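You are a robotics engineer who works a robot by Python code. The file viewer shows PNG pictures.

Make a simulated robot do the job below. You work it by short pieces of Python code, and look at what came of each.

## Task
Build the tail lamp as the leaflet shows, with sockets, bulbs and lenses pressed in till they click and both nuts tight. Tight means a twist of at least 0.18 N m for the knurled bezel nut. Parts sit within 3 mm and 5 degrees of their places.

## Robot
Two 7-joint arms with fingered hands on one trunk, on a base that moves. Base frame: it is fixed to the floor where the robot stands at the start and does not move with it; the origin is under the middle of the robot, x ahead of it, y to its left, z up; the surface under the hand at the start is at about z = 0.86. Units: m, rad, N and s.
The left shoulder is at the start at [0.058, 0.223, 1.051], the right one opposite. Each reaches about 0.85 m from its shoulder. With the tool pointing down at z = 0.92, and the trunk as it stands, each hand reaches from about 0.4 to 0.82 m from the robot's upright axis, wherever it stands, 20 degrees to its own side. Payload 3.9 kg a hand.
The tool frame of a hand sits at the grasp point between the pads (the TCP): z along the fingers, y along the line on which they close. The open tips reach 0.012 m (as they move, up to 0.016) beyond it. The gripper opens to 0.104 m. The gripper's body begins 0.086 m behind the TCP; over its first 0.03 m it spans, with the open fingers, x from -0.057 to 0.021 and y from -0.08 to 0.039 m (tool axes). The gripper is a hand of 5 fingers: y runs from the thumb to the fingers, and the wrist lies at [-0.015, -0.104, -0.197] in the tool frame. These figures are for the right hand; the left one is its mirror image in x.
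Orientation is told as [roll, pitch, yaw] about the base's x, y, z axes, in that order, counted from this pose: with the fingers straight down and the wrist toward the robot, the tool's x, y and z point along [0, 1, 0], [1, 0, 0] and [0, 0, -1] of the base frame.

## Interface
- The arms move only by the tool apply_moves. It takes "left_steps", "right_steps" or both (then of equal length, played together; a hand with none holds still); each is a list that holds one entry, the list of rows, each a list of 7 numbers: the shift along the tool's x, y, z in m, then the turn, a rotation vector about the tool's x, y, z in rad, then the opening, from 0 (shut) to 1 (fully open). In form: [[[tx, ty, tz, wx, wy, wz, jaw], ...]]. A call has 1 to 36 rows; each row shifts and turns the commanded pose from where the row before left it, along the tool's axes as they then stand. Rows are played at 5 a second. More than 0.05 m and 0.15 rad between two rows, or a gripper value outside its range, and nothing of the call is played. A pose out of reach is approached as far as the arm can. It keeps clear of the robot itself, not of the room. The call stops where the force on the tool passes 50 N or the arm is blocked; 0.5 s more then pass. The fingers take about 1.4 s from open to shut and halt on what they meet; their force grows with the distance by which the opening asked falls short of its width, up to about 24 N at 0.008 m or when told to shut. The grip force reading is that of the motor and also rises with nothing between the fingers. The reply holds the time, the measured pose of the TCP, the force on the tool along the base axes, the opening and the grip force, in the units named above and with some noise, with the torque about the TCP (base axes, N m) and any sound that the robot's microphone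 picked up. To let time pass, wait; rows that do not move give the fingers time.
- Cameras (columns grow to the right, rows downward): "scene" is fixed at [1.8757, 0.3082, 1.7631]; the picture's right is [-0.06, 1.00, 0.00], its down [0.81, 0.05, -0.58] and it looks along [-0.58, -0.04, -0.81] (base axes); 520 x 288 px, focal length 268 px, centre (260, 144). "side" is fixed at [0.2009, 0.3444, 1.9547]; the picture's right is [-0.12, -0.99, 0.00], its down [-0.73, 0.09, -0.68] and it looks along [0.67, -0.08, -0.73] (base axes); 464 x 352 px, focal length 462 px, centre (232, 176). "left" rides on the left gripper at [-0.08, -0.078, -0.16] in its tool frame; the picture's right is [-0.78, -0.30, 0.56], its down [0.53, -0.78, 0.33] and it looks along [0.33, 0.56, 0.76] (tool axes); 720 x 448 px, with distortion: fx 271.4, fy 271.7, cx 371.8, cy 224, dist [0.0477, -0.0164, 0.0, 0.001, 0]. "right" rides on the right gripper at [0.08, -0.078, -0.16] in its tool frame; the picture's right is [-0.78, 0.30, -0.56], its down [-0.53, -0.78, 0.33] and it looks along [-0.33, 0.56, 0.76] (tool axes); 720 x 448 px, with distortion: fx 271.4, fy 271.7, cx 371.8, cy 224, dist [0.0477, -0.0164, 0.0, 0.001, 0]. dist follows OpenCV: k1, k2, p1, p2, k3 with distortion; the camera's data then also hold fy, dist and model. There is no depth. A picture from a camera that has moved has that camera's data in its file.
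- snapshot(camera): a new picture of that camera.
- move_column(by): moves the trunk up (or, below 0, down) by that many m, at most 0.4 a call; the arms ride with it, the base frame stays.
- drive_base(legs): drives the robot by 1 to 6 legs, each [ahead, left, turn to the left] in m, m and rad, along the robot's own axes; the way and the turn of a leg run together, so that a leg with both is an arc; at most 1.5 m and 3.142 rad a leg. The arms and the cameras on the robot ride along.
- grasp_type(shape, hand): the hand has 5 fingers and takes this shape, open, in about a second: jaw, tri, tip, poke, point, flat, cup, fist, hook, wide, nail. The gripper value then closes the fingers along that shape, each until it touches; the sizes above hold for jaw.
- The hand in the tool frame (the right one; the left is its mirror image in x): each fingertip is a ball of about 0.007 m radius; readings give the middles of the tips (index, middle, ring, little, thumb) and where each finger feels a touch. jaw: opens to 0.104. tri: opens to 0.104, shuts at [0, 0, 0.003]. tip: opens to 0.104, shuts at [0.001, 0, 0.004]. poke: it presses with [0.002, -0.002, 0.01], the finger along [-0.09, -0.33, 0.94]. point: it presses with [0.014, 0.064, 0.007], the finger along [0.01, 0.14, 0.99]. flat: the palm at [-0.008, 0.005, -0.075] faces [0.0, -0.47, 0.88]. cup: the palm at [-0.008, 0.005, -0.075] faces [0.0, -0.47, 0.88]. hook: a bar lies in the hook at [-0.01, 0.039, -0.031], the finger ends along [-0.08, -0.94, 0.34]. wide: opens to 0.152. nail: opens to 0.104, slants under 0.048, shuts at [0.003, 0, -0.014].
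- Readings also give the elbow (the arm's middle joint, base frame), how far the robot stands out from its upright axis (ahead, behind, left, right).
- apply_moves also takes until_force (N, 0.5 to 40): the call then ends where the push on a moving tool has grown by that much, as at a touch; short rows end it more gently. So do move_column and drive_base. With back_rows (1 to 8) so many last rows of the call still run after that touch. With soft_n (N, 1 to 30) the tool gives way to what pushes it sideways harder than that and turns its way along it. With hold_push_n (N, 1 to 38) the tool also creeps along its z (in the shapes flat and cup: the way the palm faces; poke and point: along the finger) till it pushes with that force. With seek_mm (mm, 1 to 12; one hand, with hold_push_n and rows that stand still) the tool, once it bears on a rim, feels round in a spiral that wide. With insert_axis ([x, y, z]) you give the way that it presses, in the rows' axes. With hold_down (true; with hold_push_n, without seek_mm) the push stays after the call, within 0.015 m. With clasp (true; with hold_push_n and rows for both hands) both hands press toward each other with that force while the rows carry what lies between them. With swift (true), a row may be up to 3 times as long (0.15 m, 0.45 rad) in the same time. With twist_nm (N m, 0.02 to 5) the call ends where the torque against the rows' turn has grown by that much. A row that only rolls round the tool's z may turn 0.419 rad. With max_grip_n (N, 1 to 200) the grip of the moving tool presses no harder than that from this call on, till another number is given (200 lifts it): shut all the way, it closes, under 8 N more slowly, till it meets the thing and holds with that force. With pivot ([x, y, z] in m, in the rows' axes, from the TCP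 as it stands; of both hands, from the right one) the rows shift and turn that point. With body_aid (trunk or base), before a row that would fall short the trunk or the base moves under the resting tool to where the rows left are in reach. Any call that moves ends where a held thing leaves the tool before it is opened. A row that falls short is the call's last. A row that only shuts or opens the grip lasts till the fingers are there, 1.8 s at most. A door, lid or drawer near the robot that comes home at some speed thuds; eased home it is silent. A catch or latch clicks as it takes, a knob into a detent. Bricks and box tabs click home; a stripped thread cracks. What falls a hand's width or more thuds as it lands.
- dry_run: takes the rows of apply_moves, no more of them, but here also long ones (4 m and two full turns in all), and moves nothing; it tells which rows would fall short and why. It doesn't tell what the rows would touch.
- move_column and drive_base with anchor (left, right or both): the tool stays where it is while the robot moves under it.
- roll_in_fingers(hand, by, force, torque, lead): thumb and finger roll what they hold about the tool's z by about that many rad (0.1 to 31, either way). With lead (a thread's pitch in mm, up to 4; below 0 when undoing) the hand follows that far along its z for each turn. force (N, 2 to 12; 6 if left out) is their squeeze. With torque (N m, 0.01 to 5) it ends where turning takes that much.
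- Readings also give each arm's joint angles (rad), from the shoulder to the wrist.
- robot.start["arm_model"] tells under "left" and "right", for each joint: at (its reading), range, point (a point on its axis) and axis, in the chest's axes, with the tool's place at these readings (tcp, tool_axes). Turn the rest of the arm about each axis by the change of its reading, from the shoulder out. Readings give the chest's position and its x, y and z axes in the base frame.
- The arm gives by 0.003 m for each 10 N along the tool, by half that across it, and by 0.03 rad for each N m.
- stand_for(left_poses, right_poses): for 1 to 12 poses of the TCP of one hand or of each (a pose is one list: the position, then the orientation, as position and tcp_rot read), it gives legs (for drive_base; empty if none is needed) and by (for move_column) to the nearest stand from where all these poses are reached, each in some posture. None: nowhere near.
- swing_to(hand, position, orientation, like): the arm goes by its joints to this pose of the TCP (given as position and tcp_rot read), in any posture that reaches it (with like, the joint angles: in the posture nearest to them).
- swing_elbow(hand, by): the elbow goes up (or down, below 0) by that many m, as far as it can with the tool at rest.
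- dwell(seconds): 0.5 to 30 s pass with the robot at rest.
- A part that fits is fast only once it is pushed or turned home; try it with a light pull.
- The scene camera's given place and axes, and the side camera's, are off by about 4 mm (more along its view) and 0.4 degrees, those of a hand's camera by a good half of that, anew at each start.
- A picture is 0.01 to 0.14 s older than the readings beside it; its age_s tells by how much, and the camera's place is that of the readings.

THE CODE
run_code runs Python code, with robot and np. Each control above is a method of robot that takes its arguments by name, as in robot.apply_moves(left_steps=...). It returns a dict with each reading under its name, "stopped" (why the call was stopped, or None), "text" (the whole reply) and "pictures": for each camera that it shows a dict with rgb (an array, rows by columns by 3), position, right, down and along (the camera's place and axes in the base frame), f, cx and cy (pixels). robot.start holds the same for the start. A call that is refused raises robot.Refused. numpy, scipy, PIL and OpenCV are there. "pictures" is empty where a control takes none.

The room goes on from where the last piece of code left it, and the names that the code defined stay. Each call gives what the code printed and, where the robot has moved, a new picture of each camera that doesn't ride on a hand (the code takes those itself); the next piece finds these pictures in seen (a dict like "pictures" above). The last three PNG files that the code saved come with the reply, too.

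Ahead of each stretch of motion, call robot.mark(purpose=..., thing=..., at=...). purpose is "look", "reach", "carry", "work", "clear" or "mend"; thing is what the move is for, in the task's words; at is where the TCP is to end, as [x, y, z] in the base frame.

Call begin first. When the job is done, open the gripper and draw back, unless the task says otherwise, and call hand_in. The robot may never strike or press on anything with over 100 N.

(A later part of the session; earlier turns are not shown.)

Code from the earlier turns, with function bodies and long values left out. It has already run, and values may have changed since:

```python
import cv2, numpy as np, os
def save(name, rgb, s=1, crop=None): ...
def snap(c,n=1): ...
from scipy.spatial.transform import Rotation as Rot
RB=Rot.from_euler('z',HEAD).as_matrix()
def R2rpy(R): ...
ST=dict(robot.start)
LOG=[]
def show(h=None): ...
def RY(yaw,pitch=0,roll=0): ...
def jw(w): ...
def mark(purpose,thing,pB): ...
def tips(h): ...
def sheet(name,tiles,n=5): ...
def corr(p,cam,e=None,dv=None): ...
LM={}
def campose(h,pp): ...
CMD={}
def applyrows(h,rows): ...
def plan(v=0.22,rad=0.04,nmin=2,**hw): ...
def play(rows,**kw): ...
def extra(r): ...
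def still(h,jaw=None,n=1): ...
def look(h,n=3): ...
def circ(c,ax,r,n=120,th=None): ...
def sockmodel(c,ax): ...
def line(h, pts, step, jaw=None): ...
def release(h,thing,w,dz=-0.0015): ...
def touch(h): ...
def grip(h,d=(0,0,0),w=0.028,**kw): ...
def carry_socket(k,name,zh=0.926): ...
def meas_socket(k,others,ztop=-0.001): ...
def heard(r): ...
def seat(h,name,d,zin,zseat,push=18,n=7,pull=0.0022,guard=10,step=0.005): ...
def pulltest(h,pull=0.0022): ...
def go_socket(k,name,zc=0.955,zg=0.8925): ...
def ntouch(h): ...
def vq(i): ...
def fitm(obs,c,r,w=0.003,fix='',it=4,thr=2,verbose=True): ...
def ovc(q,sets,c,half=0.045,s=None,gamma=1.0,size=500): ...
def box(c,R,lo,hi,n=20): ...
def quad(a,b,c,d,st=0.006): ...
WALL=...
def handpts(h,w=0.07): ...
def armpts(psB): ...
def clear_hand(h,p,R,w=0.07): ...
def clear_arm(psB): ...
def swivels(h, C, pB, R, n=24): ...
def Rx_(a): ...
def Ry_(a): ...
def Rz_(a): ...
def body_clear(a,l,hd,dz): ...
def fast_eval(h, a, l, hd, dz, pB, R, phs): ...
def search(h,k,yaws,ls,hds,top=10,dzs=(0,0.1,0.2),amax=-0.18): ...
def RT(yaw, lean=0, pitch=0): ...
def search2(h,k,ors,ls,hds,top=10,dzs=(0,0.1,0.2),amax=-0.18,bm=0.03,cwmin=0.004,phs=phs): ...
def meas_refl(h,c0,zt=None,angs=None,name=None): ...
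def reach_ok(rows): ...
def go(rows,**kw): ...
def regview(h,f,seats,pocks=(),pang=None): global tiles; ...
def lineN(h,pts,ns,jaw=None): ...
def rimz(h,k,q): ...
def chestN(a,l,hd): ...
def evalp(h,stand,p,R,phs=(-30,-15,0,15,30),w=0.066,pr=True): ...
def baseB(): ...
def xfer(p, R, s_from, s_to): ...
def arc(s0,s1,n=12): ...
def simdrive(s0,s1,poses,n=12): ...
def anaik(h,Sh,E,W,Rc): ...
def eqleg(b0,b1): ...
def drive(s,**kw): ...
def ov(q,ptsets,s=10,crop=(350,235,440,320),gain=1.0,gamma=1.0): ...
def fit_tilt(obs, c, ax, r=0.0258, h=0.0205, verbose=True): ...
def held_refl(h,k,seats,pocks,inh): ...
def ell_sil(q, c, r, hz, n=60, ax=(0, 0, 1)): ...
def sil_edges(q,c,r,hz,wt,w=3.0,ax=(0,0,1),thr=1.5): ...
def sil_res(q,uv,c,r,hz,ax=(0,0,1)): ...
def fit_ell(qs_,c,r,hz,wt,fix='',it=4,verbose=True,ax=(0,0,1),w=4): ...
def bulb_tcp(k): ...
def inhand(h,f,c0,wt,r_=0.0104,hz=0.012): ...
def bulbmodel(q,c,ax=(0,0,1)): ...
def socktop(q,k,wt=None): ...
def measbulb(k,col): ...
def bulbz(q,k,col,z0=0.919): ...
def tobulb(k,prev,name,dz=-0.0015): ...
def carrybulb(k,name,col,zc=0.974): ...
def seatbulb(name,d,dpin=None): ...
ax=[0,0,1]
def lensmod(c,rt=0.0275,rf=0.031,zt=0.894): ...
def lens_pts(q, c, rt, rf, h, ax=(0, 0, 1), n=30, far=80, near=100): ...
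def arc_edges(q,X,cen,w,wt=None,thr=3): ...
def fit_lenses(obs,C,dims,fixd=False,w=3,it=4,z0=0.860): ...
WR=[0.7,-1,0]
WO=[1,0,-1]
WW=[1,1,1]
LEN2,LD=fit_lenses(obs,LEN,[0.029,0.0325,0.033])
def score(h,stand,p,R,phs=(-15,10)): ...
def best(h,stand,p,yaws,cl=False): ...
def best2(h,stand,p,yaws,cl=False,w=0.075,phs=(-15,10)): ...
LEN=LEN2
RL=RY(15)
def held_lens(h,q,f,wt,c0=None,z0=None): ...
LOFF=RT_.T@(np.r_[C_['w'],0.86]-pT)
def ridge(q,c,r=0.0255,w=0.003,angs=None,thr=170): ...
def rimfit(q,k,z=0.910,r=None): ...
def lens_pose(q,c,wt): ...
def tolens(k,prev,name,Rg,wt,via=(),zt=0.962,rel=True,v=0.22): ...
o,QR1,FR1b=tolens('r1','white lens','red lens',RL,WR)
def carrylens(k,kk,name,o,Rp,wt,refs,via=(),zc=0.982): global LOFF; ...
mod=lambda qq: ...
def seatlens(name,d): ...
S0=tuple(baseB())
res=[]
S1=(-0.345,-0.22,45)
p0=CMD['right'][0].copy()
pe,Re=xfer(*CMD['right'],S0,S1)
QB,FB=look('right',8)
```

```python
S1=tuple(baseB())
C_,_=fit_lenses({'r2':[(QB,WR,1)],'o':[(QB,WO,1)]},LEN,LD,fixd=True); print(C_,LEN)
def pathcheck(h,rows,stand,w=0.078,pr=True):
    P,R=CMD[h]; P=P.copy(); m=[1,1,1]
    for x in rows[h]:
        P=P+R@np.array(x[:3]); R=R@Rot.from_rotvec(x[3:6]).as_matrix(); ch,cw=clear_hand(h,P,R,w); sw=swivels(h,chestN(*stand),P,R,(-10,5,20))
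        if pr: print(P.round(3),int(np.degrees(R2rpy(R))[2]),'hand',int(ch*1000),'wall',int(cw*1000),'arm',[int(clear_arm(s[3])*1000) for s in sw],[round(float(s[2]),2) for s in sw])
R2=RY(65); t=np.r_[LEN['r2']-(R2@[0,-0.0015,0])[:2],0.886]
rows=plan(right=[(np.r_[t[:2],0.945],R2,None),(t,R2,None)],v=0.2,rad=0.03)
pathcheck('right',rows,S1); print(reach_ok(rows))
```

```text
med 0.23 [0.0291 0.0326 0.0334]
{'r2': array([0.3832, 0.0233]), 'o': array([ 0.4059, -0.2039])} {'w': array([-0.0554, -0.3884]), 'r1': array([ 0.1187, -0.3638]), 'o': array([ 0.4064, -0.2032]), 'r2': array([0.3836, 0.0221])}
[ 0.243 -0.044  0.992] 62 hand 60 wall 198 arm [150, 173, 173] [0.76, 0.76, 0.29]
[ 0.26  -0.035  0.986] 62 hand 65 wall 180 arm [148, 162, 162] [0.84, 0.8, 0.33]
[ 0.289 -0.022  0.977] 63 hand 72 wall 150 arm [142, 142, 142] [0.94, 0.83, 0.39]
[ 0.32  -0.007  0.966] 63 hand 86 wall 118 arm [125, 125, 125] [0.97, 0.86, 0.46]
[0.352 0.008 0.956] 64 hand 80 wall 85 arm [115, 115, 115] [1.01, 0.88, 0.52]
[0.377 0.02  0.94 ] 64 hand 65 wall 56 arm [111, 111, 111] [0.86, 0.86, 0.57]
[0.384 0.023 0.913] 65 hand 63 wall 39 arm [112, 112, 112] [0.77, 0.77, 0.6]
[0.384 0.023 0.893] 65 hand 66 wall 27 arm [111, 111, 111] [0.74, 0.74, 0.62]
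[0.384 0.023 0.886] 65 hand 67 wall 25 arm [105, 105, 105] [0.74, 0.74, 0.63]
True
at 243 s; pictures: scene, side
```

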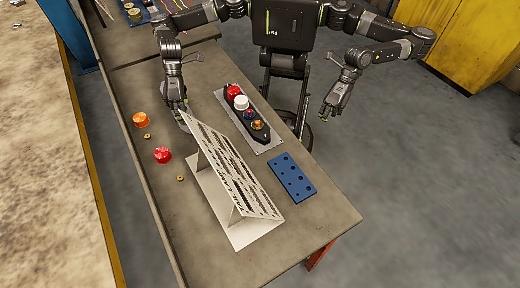

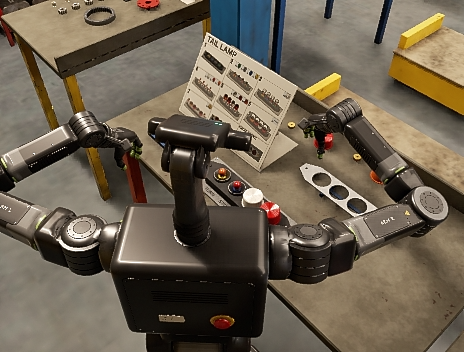

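```python
mark('reach','red lens',t)
r=play(rows); show('right')
def seelens(k,wt):
    q,f=look('right',8); C_,_=fit_lenses({k:[(q,wt,1)]},LEN,LD,fixd=True); pT,RT_=campose('right',f); o=RT_.T@(np.r_[C_[k],0.86]-pT); print(C_,o)
    save('a.png',ovc(q,list(lens_pts(q,np.r_[C_[k],0.86],*LD)),np.r_[C_[k],0.88],0.06,size=600)); return o,q,f
o,QC,FC=seelens('r2',WR); save('b.png',QC['rgb'],2)
Rp=RY(38); hov=np.r_[LM['ring_b'][:2],0.964]
rows=plan(right=[(np.r_[t[:2]+[0,-0.004],0.93],None,None),((0.30,-0.085,0.982),RY(60),None),((0.12,-0.07,0.985),RY(48),None),(np.r_[hov[:2],0.985],Rp,None),(hov,Rp,None)],v=0.2,rad=0.05)
pathcheck('right',rows,S1,0.06); print(reach_ok(rows))
```

```text
cmd right [0.3842 0.0239 0.8861] [ 0.03 -0.02 64.99] cmd-read mm [-0.3  0.2 -0.4] n 12 rms 0.86
right p [0.3844 0.0236 0.8865] rpy [-0.1 -0.1 64.8] F [ 0.3 -0.6 -0.1] M [-0.02  0.   -0.01] w 0.078 gf 0.1 q [1.241, 0.644, -0.956, 0.813, 1.278, -1.004, -0.309] elb [ 0.143 -0.296  1.074]
t 245.2 base [-0.3431 -0.2226] 46.2 chest z 1.167 stopped None
med 0.11 [0.0291 0.0326 0.0334]
{'r2': array([0.3831, 0.0218])} [-0.0003 -0.0022  0.0265]
[0.384 0.023 0.893] 64 hand 66 wall 28 arm [112, 112, 112] [0.75, 0.75, 0.62]
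[0.383 0.019 0.913] 64 hand 67 wall 40 arm [115, 115, 115] [0.8, 0.8, 0.6]
[0.372 0.004 0.936] 64 hand 79 wall 63 arm [123, 123, 123] [0.96, 0.9, 0.55]
[ 0.35  -0.023  0.951] 62 hand 107 wall 87 arm [139, 142, 142] [1.01, 0.88, 0.48]
[ 0.328 -0.051  0.965] 61 hand 120 wall 112 arm [142, 167, 167] [0.97, 0.84, 0.39]
[ 0.301 -0.072  0.976] 60 hand 121 wall 140 arm [144, 173, 173] [0.92, 0.79, 0.28]
[ 0.269 -0.081  0.982] 58 hand 114 wall 170 arm [144, 173, 173] [0.76, 0.75, 0.26]
[ 0.232 -0.079  0.983] 55 hand 100 wall 204 arm [142, 173, 173] [0.61, 0.61, 0.32]
[ 0.193 -0.076  0.984] 52 hand 92 wall 239 arm [140, 173, 173] [0.47, 0.47, 0.33]
[ 0.155 -0.072  0.984] 50 hand 89 wall 275 arm [139, 173, 173] [0.35, 0.35, 0.32]
[ 0.12  -0.062  0.985] 47 hand 89 wall 308 arm [138, 173, 173] [0.27, 0.27, 0.27]
[ 0.088 -0.043  0.985] 45 hand 90 wall 338 arm [138, 173, 173] [0.24, 0.24, 0.24]
[ 0.059 -0.018  0.985] 43 hand 94 wall 365 arm [138, 173, 173] [0.25, 0.25, 0.25]
[0.029 0.006 0.985] 40 hand 106 wall 393 arm [139, 173, 173] [0.26, 0.29, 0.29]
[0.003 0.028 0.984] 38 hand 122 wall 418 arm [138, 173, 173] [0.19, 0.33, 0.33]
[-0.004  0.034  0.971] 38 hand 121 wall 422 arm [131, 173, 173] [0.19, 0.35, 0.35]
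[-0.004  0.034  0.964] 38 hand 117 wall 422 arm [127, 173, 173] [0.2, 0.35, 0.35]
True
at 245 s; pictures: scene, side, a.png, b.png
```

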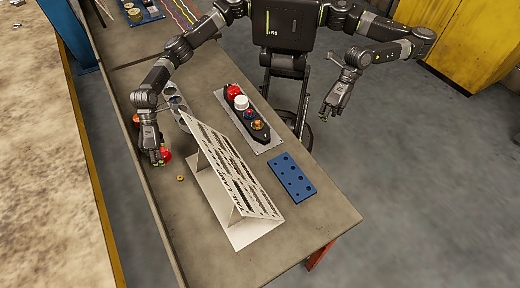

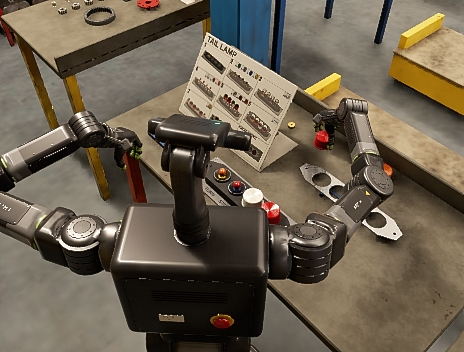

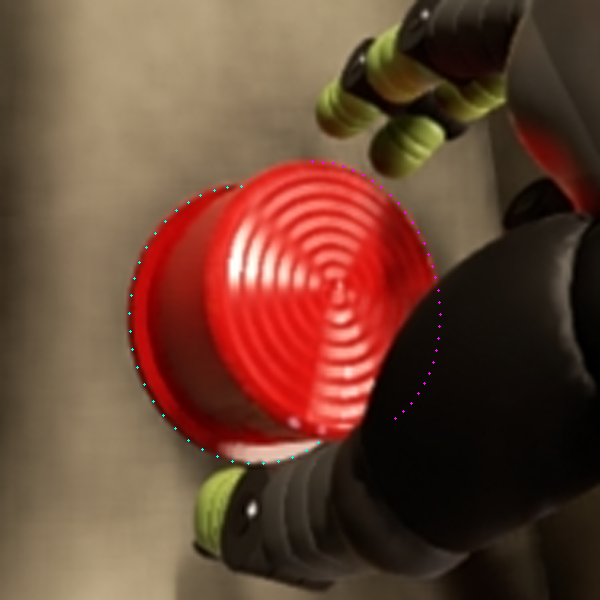

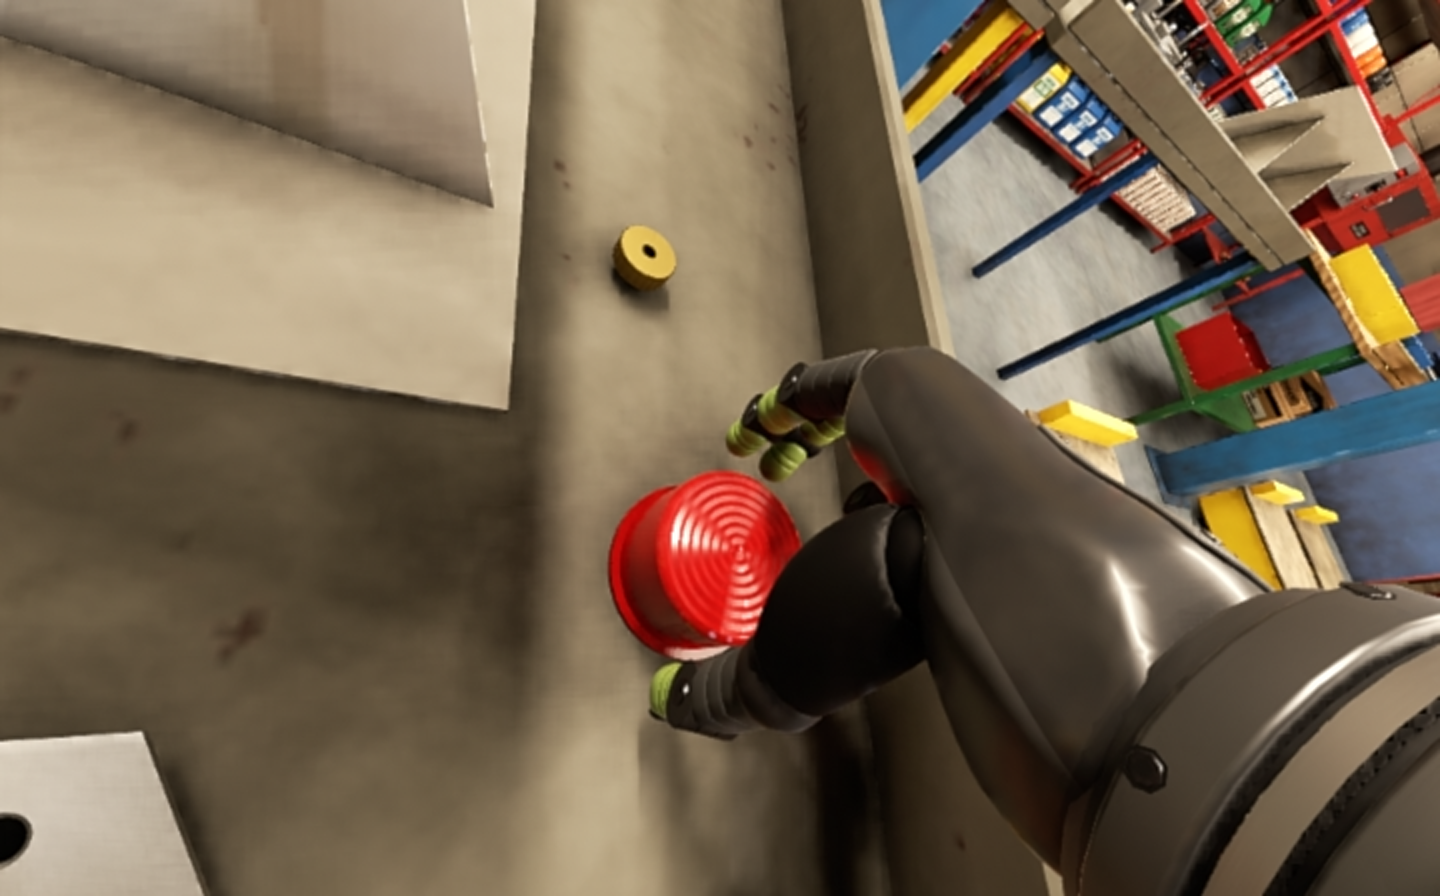

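```python
def carrylens(k,kk,name,o,Rp,wt,refs,pre,zc=0.985,lref={}):
    global LOFF
    d=np.array([o[0]+0.0003,o[1]+0.0017,0])
    rows=([[*map(float,d),0,0,0,jw(0.068)]] if np.linalg.norm(d)>0.0012 else [])+still('right',0.0,2)
    r=play({'right':rows},max_grip_n=20); show('right')
    assert ntouch('right')>=3 and ST['right_grip_width']>0.04
    q,f=look('right',6); C_,_=fit_lenses({k:[(q,wt,1)]},LEN,LD,fixd=True); pT,RT_=campose('right',f); LOFF=RT_.T@(np.r_[C_[k],0.86]-pT); print(LOFF)
    p0=CMD['right'][0].copy(); tg=LM['ring_'+kk]; hov=np.r_[tg[:2]-(Rp@LOFF)[:2],0.9377+LOFF[2]]
    mark('carry',name,hov)
    rows=plan(right=[*pre(p0),(np.r_[hov[:2],zc],Rp,None),(hov,Rp,None)],v=0.2,rad=0.05)
    r=go(rows); show('right'); tips('right')
    q,f=look('right',8); c=held_lens('right',q,f,wt)
    for j in refs: rimfit(q,j)
    for j,w_ in lref.items():
        C_,_=fit_lenses({j:[(q,w_,1)]},{j:LM['ring_'+j][:2]},LD,fixd=True,z0=0.8995); print('lens',j,((C_[j]-LM['ring_'+j][:2])*1000).round(2))
    print('lens off',((c[:2]-tg[:2])*1000).round(2)); lens_pose(q,c,wt)
    save('a.png',ovc(q,list(lens_pts(q,c,*LD))+[circ(np.r_[LM['ring_'+j][:2],0.910],ax,0.026,60) for j in 'ybwg'],c,0.11,size=1000))
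    return q,f,c
q,f,c=carrylens('r2','b','red lens',o,RY(38),WR,'yb',lambda p0:[(np.r_[p0[:2],0.935],None,None),((0.30,-0.075,0.982),RY(60),None),((0.12,-0.055,0.985),RY(48),None)],lref={'w':WW})
QD,FD=q,f
```

```text
> left_mean force: [0.08, -0.17, 0.13]
   > right_mean force: [0.08, 0.07, -0.19]
   > right_touch: [[0.0095, 0.0268, 0.0035], [-0.0072, 0.0275, 0.0039], -, -, [-0.0005, -0.0291, 0.003]]
cmd right [0.3843 0.0239 0.8859] [ 0.04 -0.03 64.99] cmd-read mm [-0.2  0.2 -0.1] n 12 rms 0.84
right p [0.3845 0.0237 0.886 ] rpy [-0.2 -0.1 64.7] F [-1.1  0.3  0. ] M [ 0.   -0.01 -0.01] w 0.0481 gf 19.7 q [1.241, 0.642, -0.956, 0.812, 1.278, -1.002, -0.309] elb [ 0.143 -0.296  1.074]
t 247.0 base [-0.3431 -0.2226] 46.2 chest z 1.167 stopped None
med 0.1 [0.0291 0.0326 0.0334]
[ 0.0001 -0.0009  0.0264]
   > right_touch: [[0.0093, 0.0265, 0.0041], [-0.0078, 0.0268, 0.0046], -, -, [0.0001, -0.0291, 0.0021]]
cmd right [-0.0031  0.0346  0.9641] [-0.02  0.   38.  ] cmd-read mm [-1.6 -0.  -0.4] n 12 rms 0.97
right p [-0.0015  0.0346  0.9645] rpy [-0.2  0.1 38.2] F [ 0.4 -0.   0.1] M [-0.02  0.01  0.01] w 0.0457 gf 19.9 q [1.478, 0.538, -1.435, 2.18, 0.862, -1.791, 1.658] elb [ 0.142 -0.253  1.128]
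t 251.7 base [-0.3431 -0.2226] 46.2 chest z 1.1669 stopped None
right [[0.0086, 0.0311, 0.0038], [-0.0104, 0.03, 0.0042], [-0.0257, -0.0041, -0.0664], [-0.0368, -0.005, -0.071], [0.0009, -0.0344, 0.0027]]
med 0.2 [0.0291 0.0326 0.0334]
lens in hand [ 0.0003 -0.0012  0.0264]
y 67 off [-0.28 -0.5 ] r 0.0253 med 0.03
b few 1
med 0.29 [0.0291 0.0326 0.0334]
lens w [ 0.01 -0.83]
lens off [ 0.42 -0.04]
lens pose [-0.0019  0.0343  0.936 ] tilt deg [-0.6 -0.4]
at 252 s; pictures: scene, side, a.png
```

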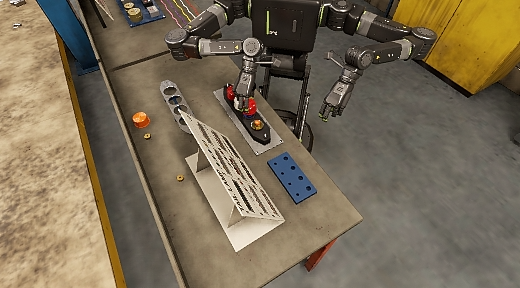

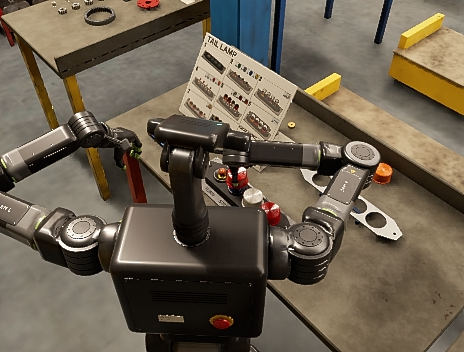

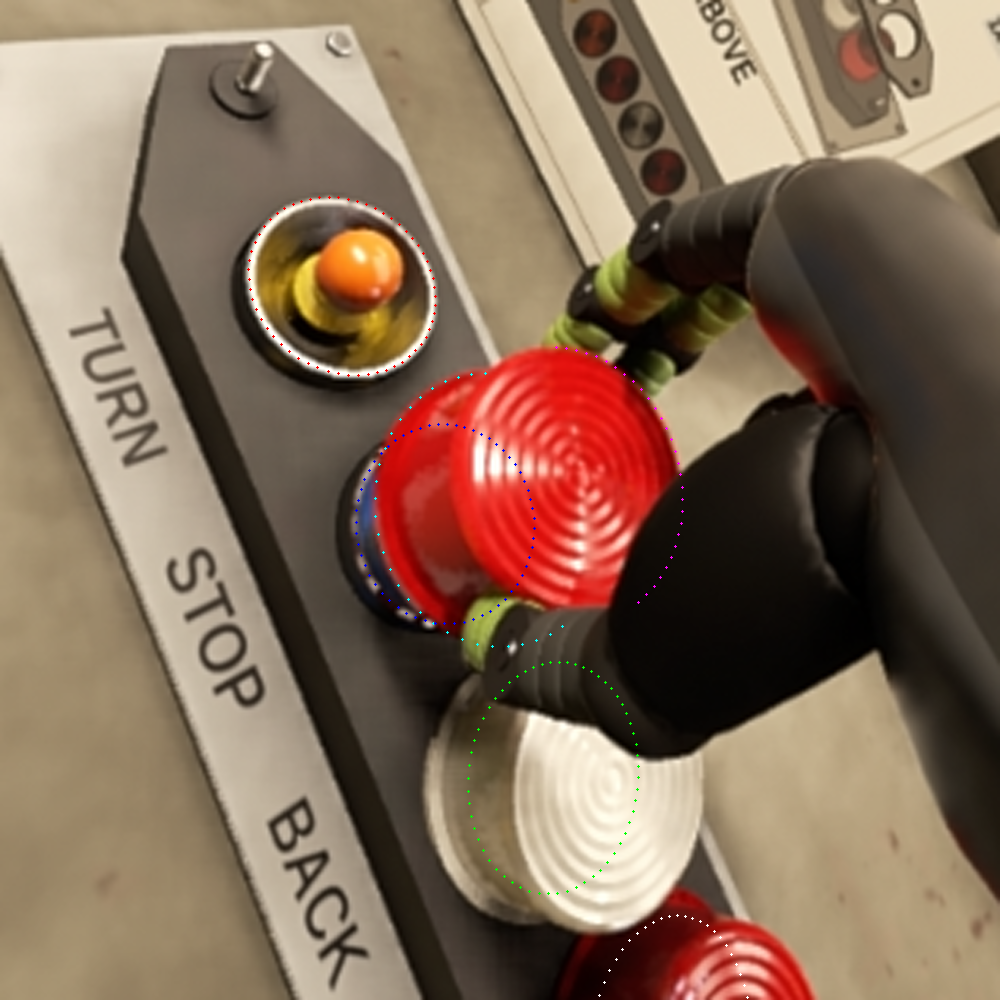

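```python
ok=seatlens('red lens',(-0.0011,-0.0005)); print(ok)
QE,FE=look('right',8)
save('a.png',QE['rgb'],2)
# wall position near the amber lens, from the last views
Ro=RY(80); t=np.r_[LEN['o']-(Ro@[0,-0.0015,0])[:2],0.888]
Wl=[np.array([[0.468,l_,z_] for l_ in np.arange(-0.35,0.35,0.01)]) for z_ in (0.86,0.92)]
save('b.png',np.hstack([ov(QC,Wl,2,(340,0,560,448)),ov(QB,Wl,2,(340,0,560,448)),ov(QR1,Wl,2,(340,0,660,448))]))
```

```text
> right_touch: [[0.0088, 0.027, 0.0039], [-0.0073, 0.0266, 0.0041], -, -, [-0.0012, -0.0292, 0.0026]]
   > heard: snap
cmd right [-0.0043  0.034   0.9254] [-0.    0.01 37.99] cmd-read mm [-3.4 -0.2 -1.2] n 12 rms 0.86
right p [-0.001   0.0342  0.9266] rpy [-0.2 -0.2 38.1] F [2.7 1.1 0.7] M [ 0.05 -0.02  0.  ] w 0.0455 gf 20.4 q [1.405, 0.538, -1.496, 2.175, 0.756, -1.751, 1.681] elb [ 0.141 -0.257  1.107]
t 254.1 base [-0.3431 -0.2226] 46.2 chest z 1.1669 stopped None
   > left_mean force: [-0.2, 0.08, 0.07]
   > right_mean force: [1.01, -3.82, 8.61]
   > right_touch: [[0.0085, 0.027, 0.0037], [-0.0076, 0.0269, 0.0046], -, -, [-0.0014, -0.029, 0.0033]]
cmd right [-0.0042  0.0343  0.9201] [-0.  0. 38.] cmd-read mm [-1.4 -0.3 -4.4] n 12 rms 0.87
right p [-0.0028  0.0347  0.9245] rpy [-0.1 -0.3 38. ] F [ 4.7 -2.2 11.9] M [-0.01 -0.05 -0.04] w 0.0462 gf 19.8 q [1.4, 0.538, -1.497, 2.173, 0.745, -1.749, 1.682] elb [ 0.139 -0.254  1.103]
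t 255.0 base [-0.3431 -0.2226] 46.2 chest z 1.1665 stopped None
   > left_mean force: [0.38, 0.01, 0.13]
   > right_mean force: [0.75, -3.41, -0.84]
   > right_touch: [[0.0084, 0.0275, 0.0046], [-0.0076, 0.0269, 0.0045], -, -, [0.0001, -0.0291, 0.0031]]
cmd right [-0.0042  0.0343  0.928 ] [-0.02  0.   38.  ] cmd-read mm [-2.5  0.1  1.6] n 12 rms 0.87
right p [-0.0018  0.0343  0.9264] rpy [-0.3  0.1 38.2] F [ 2.9 -1.6 -1.2] M [ 0.02 -0.07  0.02] w 0.0465 gf 20.2 q [1.403, 0.538, -1.492, 2.173, 0.757, -1.752, 1.676] elb [ 0.139 -0.254  1.103]
t 256.3 base [-0.3431 -0.2226] 46.2 chest z 1.1665 stopped None
pull -0.84
False
at 256 s; pictures: scene, side, a.png, b.png
```

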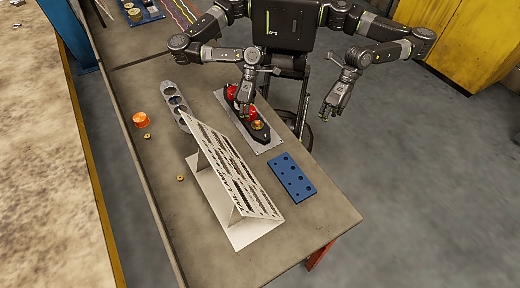

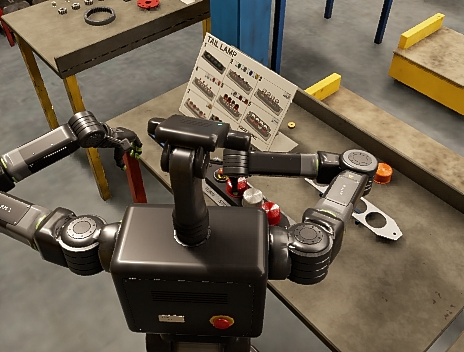

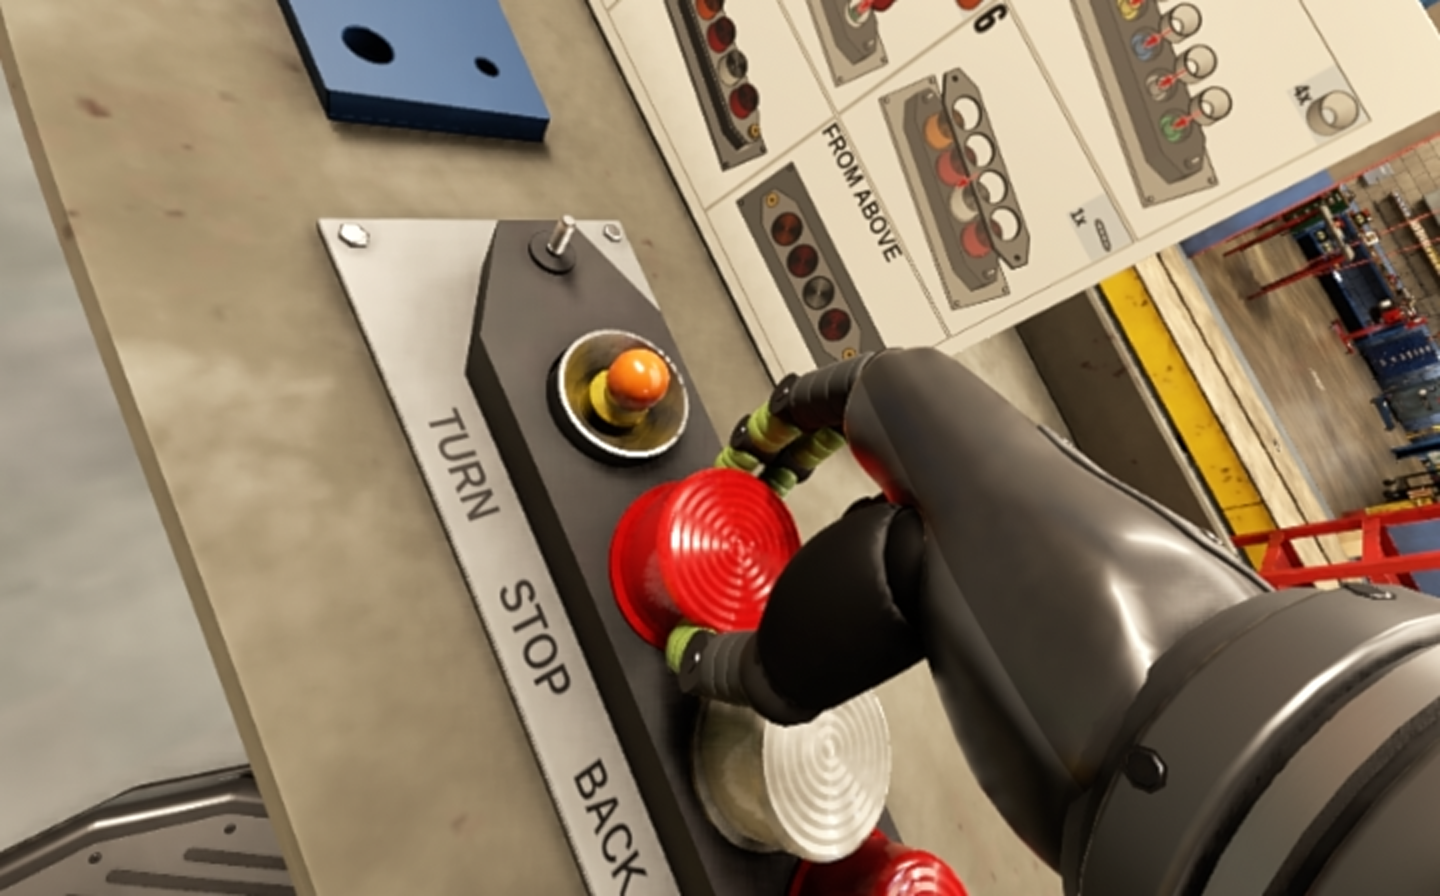

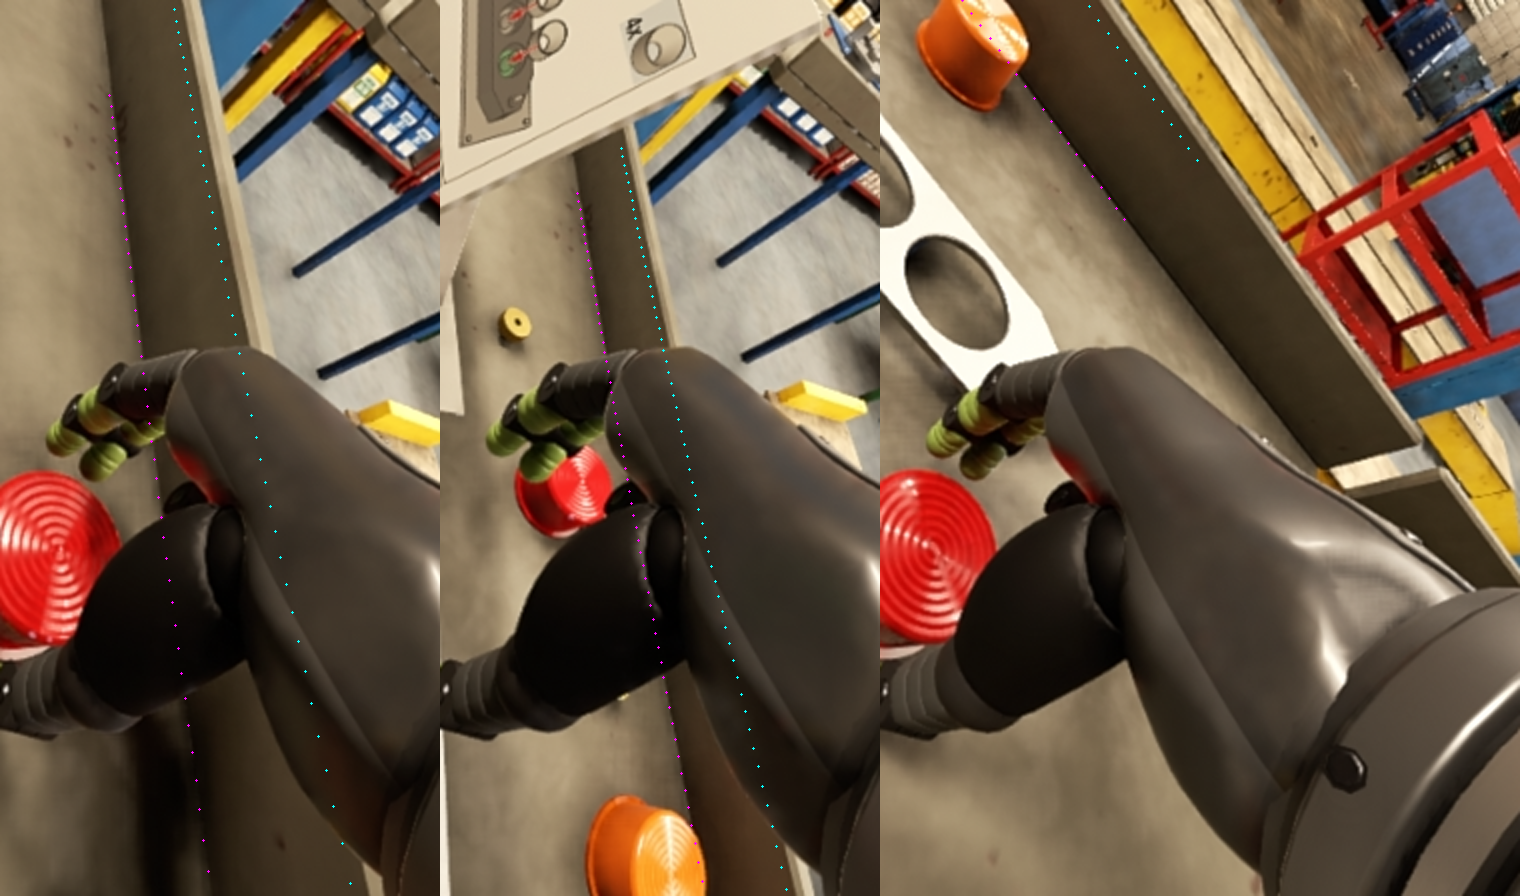

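```python
p0=CMD['right'][0].copy()
r=play({'right':line('right',[p0+[0,0,0.002]],0.002)+still('right',None,2)}); show('right')
from scipy.spatial import cKDTree
WALL=np.array([[a_,l_,z_] for a_ in (0.468,0.475,0.485) for l_ in np.arange(-0.62,0.62,0.004) for z_ in np.arange(0.86,0.9321,0.004)]); KW=cKDTree(WALL)
for y in (80,90,100,110): print(y,end=' '); evalp('right',S1,(0.406,-0.2035,0.888),RY(y),w=0.074)
```

```text
> left_mean force: [0.02, -0.05, 0.3]
   > right_mean force: [0.55, -1.64, -1.83]
   > right_touch: [[0.0088, 0.0271, 0.0044], [-0.0072, 0.0273, 0.0042], -, -, [0.0005, -0.0289, 0.003]]
   > heard: pop
cmd right [-0.0042  0.0343  0.9299] [-0.02  0.01 38.01] cmd-read mm [-1.   0.8 -0.7] n 12 rms 0.86
right p [-0.0033  0.0335  0.9306] rpy [-0.3  0.1 38.2] F [ 1.1 -0.1  0. ] M [-0.01 -0.05 -0.01] w 0.0465 gf 19.4 q [1.408, 0.534, -1.484, 2.175, 0.768, -1.759, 1.674] elb [ 0.137 -0.251  1.105]
t 257.2 base [-0.3431 -0.2226] 46.2 chest z 1.166 stopped None
80 [ 0.406 -0.204  0.888] hand 296 wall 2 arm [72, 102, 107, 107, 107] marg ['0.73j6', '0.86j6', '0.83j5', '0.55j5', '0.25j5'] q4 [np.float64(0.96)] elb [[0.14, -0.46, 1.12]]
90 [ 0.406 -0.204  0.888] hand 290 wall 4 arm [83, 107, 107, 107, 107] marg ['0.64j6', '0.74j6', '0.74j5', '0.47j5', '0.18j5'] q4 [np.float64(0.8)] elb [[0.15, -0.44, 1.12]]
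100 [ 0.406 -0.204  0.888] hand 286 wall 8 arm [99, 107, 107, 107, 107] marg ['0.53j6', '0.56j4', '0.56j4', '0.42j5', '0.15j5'] q4 [np.float64(0.59)] elb [[0.16, -0.4, 1.13]]
110 [ 0.406 -0.204  0.888] hand 283 wall 13 arm [] marg [] q4 [] elb []
at 257 s; pictures: scene, side
```

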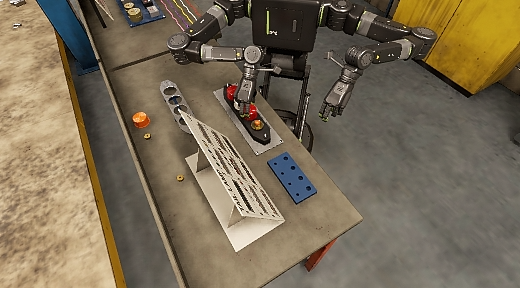

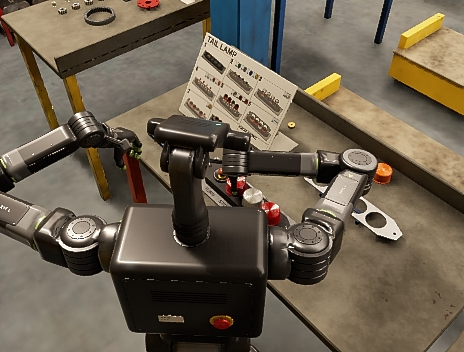

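```python
for x in LOG:
    hs=[ln for ln in x.get('text','').split('\n') if ln.startswith('heard')]
    for h in ('left','right'):
        F=np.array(x[h+'_ft_force'])@RB
        if (F[2]<-2.0 and x[h+'_finger_force']>5) or (hs and x[h+'_finger_force']>5):
            print(x['time'],h,'F',F.round(1),'mean',x.get(h+'_mean force'),'M',x[h+'_torque'],'z',x[h+'_position'][2],hs)
print(r['text'])
q,f=look('right',6); c=held_lens('right',q,f,WR); print(c); rimfit(q,'y')
```

```text
19.1 left F [-1.2  1.9 16.1] mean [0.65, 0.09, 13.77] M [-0.1, -0.06, 0.04] z 0.9041 ['heard: snap']
20.3 left F [ 1.8 -2.4 -4.9] mean [-1.43, -2.69, -4.07] M [-0.03, -0.01, -0.04] z 0.9046 []
33.9 left F [ 0.9  2.6 22.3] mean [1.72, 1.11, 20.76] M [-0.37, -0.15, 0.0] z 0.9026 ['heard: snap']
35.4 left F [ 2.4 -1.8 -4.8] mean [-0.45, -2.09, -3.88] M [-0.11, -0.01, 0.0] z 0.9039 []
47.2 left F [-2.7  0.5 19.8] mean [-0.95, 1.46, 13.22] M [-0.24, -0.07, 0.02] z 0.9021 ['heard: snap']
49.2 left F [-0.8 -2.2 -3.7] mean [-2.43, 0.42, -2.58] M [-0.03, 0.0, -0.02] z 0.9051 []
62.9 left F [-0.5  2.4 18.8] mean [2.04, -0.05, 13.26] M [-0.24, -0.05, -0.01] z 0.9022 ['heard: snap']
64.4 left F [ 0.3 -0.4 -6. ] mean [1.25, -0.51, -4.77] M [0.02, 0.0, 0.03] z 0.9054 []
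155.6 left F [-1.4  1.8 13.6] mean [0.57, 1.09, 10.72] M [0.05, 0.0, 0.02] z 0.92 ['heard: snap']
157.1 left F [-0.1 -0.1 -4.3] mean [-0.51, 0.56, -3.81] M [0.03, 0.0, -0.03] z 0.9222 []
170.6 left F [ 0.4  0.7 -0.3] mean None M [0.0, -0.01, 0.02] z 0.9251 ['heard: snap']
173.2 left F [-1.   0.5 -5.4] mean [-0.38, -0.01, -4.76] M [0.02, -0.02, 0.01] z 0.9257 []
187.6 left F [-1.7  0.7  9.7] mean [0.18, 0.28, 6.88] M [0.04, -0.02, 0.06] z 0.922 ['heard: snap']
189.0 left F [-0.7  0.8 -3.6] mean [-0.37, 0.41, -2.84] M [0.05, 0.01, 0.01] z 0.9235 []
202.3 left F [1.9 1.  2.4] mean None M [0.03, -0.03, -0.02] z 0.9239 ['heard: snap']
204.7 left F [ 0.6  2.2 -4.1] mean [1.09, 0.03, -3.16] M [-0.02, -0.04, 0.04] z 0.9245 []
218.0 right F [2.2 1.3 0.5] mean None M [-0.05, -0.09, 0.05] z 0.9267 ['heard: snap']
220.5 right F [ 5.1  2.4 -4.5] mean [5.27, -2.24, -3.32] M [-0.1, -0.09, 0.04] z 0.9271 []
234.7 right F [ 1.1 -0.6 12.2] mean [0.02, -1.04, 9.39] M [-0.03, -0.04, -0.01] z 0.9265 ['heard: snap']
236.3 right F [ 1.9  0.3 -6.8] mean [1.5, -1.07, -6.65] M [-0.1, -0.08, 0.0] z 0.9263 []
254.1 right F [2.7 1.1 0.7] mean None M [0.01, -0.05, 0.0] z 0.9266 ['heard: snap']
257.2 right F [ 1.1 -0.1  0. ] mean [0.55, -1.64, -1.83] M [-0.05, -0.02, -0.01] z 0.9306 ['heard: pop']
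time: 257.2
left_position: [1.1704, 0.5265, 1.0008]
left_tcp_rot: [0.001, 0.002, -0.59]
left_ft_force: [0.1, 0.7, -0.1]
left_mean force: [0.02, -0.05, 0.3]
left_torque: [0.0, 0.01, 0.02]
left_grip_width: 0.0405
left_finger_force: 0.0
left_shape: tri
left_fingertips: [[-0.0094, 0.0275, 0.0039], [0.0087, 0.0266, 0.0044], [0.0249, -0.0083, -0.0555], [0.0366, -0.0075, -0.062], [-0.0006, -0.0268, 0.0029]]
left_joint angles: [1.518, 1.257, -1.34, 2.187, 1.295, -1.141, 0.564]
left_elbow: [0.9394, 0.8529, 1.1572]
right_position: [1.1079, 0.2165, 0.9306]
right_tcp_rot: [-0.005, 0.001, -0.312]
right_ft_force: [0.5, -1.0, 0.0]
right_mean force: [0.55, -1.64, -1.83]
right_torque: [-0.05, -0.02, -0.01]
right_grip_width: 0.0465
right_finger_force: 19.4
right_shape: tri
right_fingertips: [[0.0086, 0.0311, 0.0038], [-0.0089, 0.0313, 0.0039], [-0.0257, -0.0041, -0.0664], [-0.0368, -0.005, -0.071], [0.0007, -0.0347, 0.0039]]
right_touch: [[0.0088, 0.0271, 0.0044], [-0.0072, 0.0273, 0.0042], -, -, [0.0005, -0.0289, 0.003]]
right_joint angles: [1.408, 0.534, -1.484, 2.175, 0.768, -1.759, 1.674]
right_elbow: [0.95, -0.059, 1.1051]
right joints allow a turn about the tool's z of: [1.396, -4.363]
trunk travel left (down, up): [-0.281, 0.11]
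robot x, y, heading: [0.7057, 0.3554, -0.172]
stands out: [0.493, 0.378, 0.599, 0.435]
chest position: [0.6923, 0.3619, 1.166]
chest axes: [[0.9844, -0.1698, -0.0461], [0.1699, 0.9855, -0.001], [0.0456, -0.0069, 0.9989]]
heard: pop
med 0.15 [0.0291 0.0326 0.0334]
lens in hand [ 0.0007 -0.0011  0.0264]
[-0.0053  0.034   0.9041]
y 55 off [ 0.37 -0.67] r 0.0252 med 0.04
at 257 s; pictures: none, as the robot has not moved
```

```python
p0=CMD['right'][0].copy(); xy=p0[:2]+[0.001,0]
mark('mend','red lens',[*xy,0.942])
r=go({'right':line('right',[np.r_[p0[:2],0.943]],0.005)}); show('right')
q,f=look('right',6); c=held_lens('right',q,f,WR); print(c); rimfit(q,'y')
mark('work','red lens',[*xy,0.926])
r=go({'right':line('right',[np.r_[xy,0.939],np.r_[xy,0.9255]],[0.004,0.004])},until_force=6); show('right')
r=play({'right':still('right',None,6)},hold_push_n=16); show('right')
```

```text
> right_touch: [[0.0093, 0.027, 0.0035], [-0.0071, 0.0254, 0.0044], -, -, [0.0006, -0.0286, 0.0025]]
cmd right [-0.0041  0.0342  0.9431] [-0.   -0.01 38.02] cmd-read mm [1.2 1.1 0.6] n 12 rms 0.85
right p [-0.0053  0.0332  0.9425] rpy [-0.2  0.2 38.3] F [-0.8 -0.3  0.9] M [-0.02  0.   -0.01] w 0.0465 gf 19.9 q [1.426, 0.532, -1.459, 2.18, 0.799, -1.778, 1.669] elb [ 0.14  -0.253  1.115]
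t 258.1 base [-0.3431 -0.2226] 46.2 chest z 1.1659 stopped None
med 0.2 [0.0291 0.0326 0.0334]
lens in hand [ 0.0015 -0.0012  0.0264]
[-0.007   0.0348  0.9162]
y 55 off [-0.13 -0.59] r 0.0253 med 0.04
   > right_touch: [[0.0087, 0.0271, 0.0041], [-0.0072, 0.0269, 0.0036], -, -, [-0.0005, -0.0281, 0.0029]]
   > stopped in row 6 (right hand): the force on the tool changed by as much as was asked; the commanded pose now lies on the row's line, as far along as the tool got
STOPPED stopped in row 6 (right hand): the force on the tool changed by as much as was asked; the commanded pose now lies on the row's line, as far along as the tool got
cmd right [-0.0034  0.0343  0.9335] [-0.03  0.03 38.  ] cmd-read mm [ 2.  -0.8 -0.3] n 12 rms 0.9
right p [-0.0054  0.0351  0.9338] rpy [-0.3  0.1 38.2] F [ 0.9 -0.1  0.2] M [-0.01 -0.07 -0.03] w 0.0464 gf 20.0 q [1.405, 0.531, -1.471, 2.173, 0.771, -1.768, 1.669] elb [ 0.141 -0.253  1.107]
t 259.9 base [-0.3431 -0.2226] 46.2 chest z 1.1659 stopped stopped in row 6 (right hand): the force on the tool changed by as much as was asked; the commanded pose now lies on the row's line, as far along as the tool got
   > left_mean force: [0.03, 0.14, -0.05]
   > right_mean force: [0.46, -3.09, 9.55]
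   > right_touch: [[0.0094, 0.027, 0.0044], [-0.0069, 0.0268, 0.0041], -, -, [-0.001, -0.0293, 0.0028]]
   > heard: snap
cmd right [-0.0042  0.0348  0.9171] [-0.02  0.02 37.99] cmd-read mm [-2.5  2.3 -7.9] n 12 rms 0.91
right p [-0.0016  0.0325  0.925 ] rpy [ 0.1 -0.5 38. ] F [ 5.1 -2.3 15.7] M [-0.02  0.04  0.01] w 0.0465 gf 20.1 q [1.384, 0.536, -1.484, 2.171, 0.735, -1.756, 1.676] elb [ 0.137 -0.255  1.1  ]
t 261.2 base [-0.343  -0.2227] 46.2 chest z 1.1665 stopped None
at 261 s; pictures: scene, side
```

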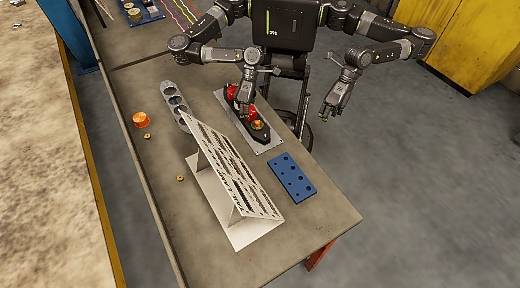

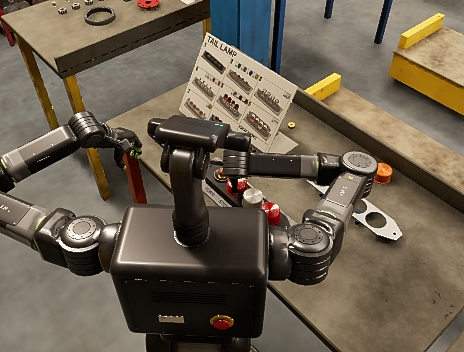

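```python
p0=CMD['right'][0].copy(); xy=p0[:2]+[0.0014,-0.0006]
r=play({'right':line('right',[np.r_[xy,0.9255],np.r_[xy,0.9302]],[0.006,0.0016])+still('right',None,3)}); show('right')
```

```text
> left_mean force: [-0.08, -0.15, -0.13]
   > right_mean force: [-0.32, -0.2, -0.09]
   > right_touch: [[0.0088, 0.0275, 0.0039], [-0.0071, 0.0252, 0.0045], -, -, [0.0016, -0.0297, 0.0032]]
   > heard: pop
cmd right [-0.0025  0.034   0.9303] [-0.02  0.01 38.01] cmd-read mm [-0.9  0.2 -0.1] n 12 rms 0.91
right p [-0.0016  0.0337  0.9304] rpy [-0.1 -0.1 37.9] F [-0.3  0.4 -0.4] M [-0.01  0.01  0.01] w 0.0465 gf 19.9 q [1.395, 0.536, -1.468, 2.175, 0.759, -1.766, 1.665] elb [ 0.14  -0.257  1.105]
t 262.9 base [-0.3431 -0.2226] 46.2 chest z 1.1658 stopped None
at 263 s; pictures: scene, side
```

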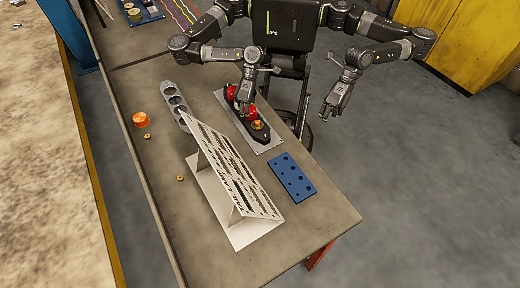

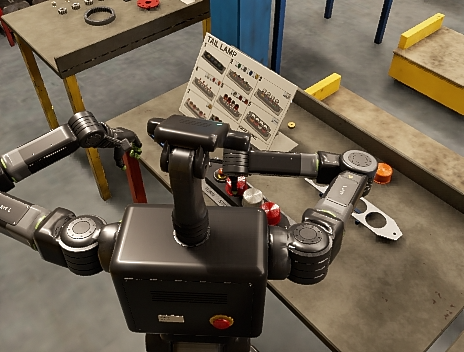

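```python
p0=CMD['right'][0].copy()
mark('mend','red lens',[*p0[:2],0.962])
r=go({'right':lineN('right',[np.r_[p0[:2],0.935],np.r_[p0[:2],0.955],np.r_[p0[:2],0.962]],[1,2,1])}); show('right')
q,f=look('right',10); c=held_lens('right',q,f,WR); print(c,(c[:2]-LM['ring_b'][:2])*1000); rimfit(q,'y'); lens_pose(q,c,WR)
ql,fl=look('left',10); qs=corr(snap('scene',10),'scene'); qd=corr(snap('side',10),'side')
mods=[circ(np.r_[LM['ring_b'][:2],0.910],ax,0.026,40),ell_sil(ql,np.r_[LM['ring_b'][:2],0.9195],0.0104,0.012,30)]
sheet('a.png',[ovc(q,mods[:1],c,0.06,size=600),ovc(ql,[],np.r_[LM['ring_b'][:2],0.92],0.11,size=600),ovc(qs,[],np.r_[LM['ring_b'][:2],0.92],0.11,size=600),ovc(qd,[],np.r_[LM['ring_b'][:2],0.92],0.11,size=600)],2)
```

```text
> right_touch: [[0.0088, 0.0279, 0.0037], [-0.0072, 0.0264, 0.0044], -, -, [0.0001, -0.0304, 0.0036]]
cmd right [-0.0026  0.034   0.9619] [-0.03  0.03 38.01] cmd-read mm [ 0.6 -0.6 -0.4] n 12 rms 0.88
right p [-0.0032  0.0345  0.9623] rpy [-0.2 -0.1 38. ] F [0.4 0.1 0.3] M [ 0.03 -0.03  0.01] w 0.0464 gf 20.3 q [1.44, 0.527, -1.407, 2.183, 0.836, -1.817, 1.648] elb [ 0.142 -0.252  1.116]
t 264.2 base [-0.3431 -0.2226] 46.2 chest z 1.1658 stopped None
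med 0.19 [0.0291 0.0326 0.0334]
lens in hand [ 0.0013 -0.0013  0.0264]
[-0.005   0.0348  0.9356] [-1.3525  0.7244]
y 68 off [ 1.6  -0.16] r 0.0253 med 0.04
lens pose [-0.0038  0.0351  0.934 ] tilt deg [ 0.1 -1.4]
at 264 s; pictures: scene, side, a.png
```

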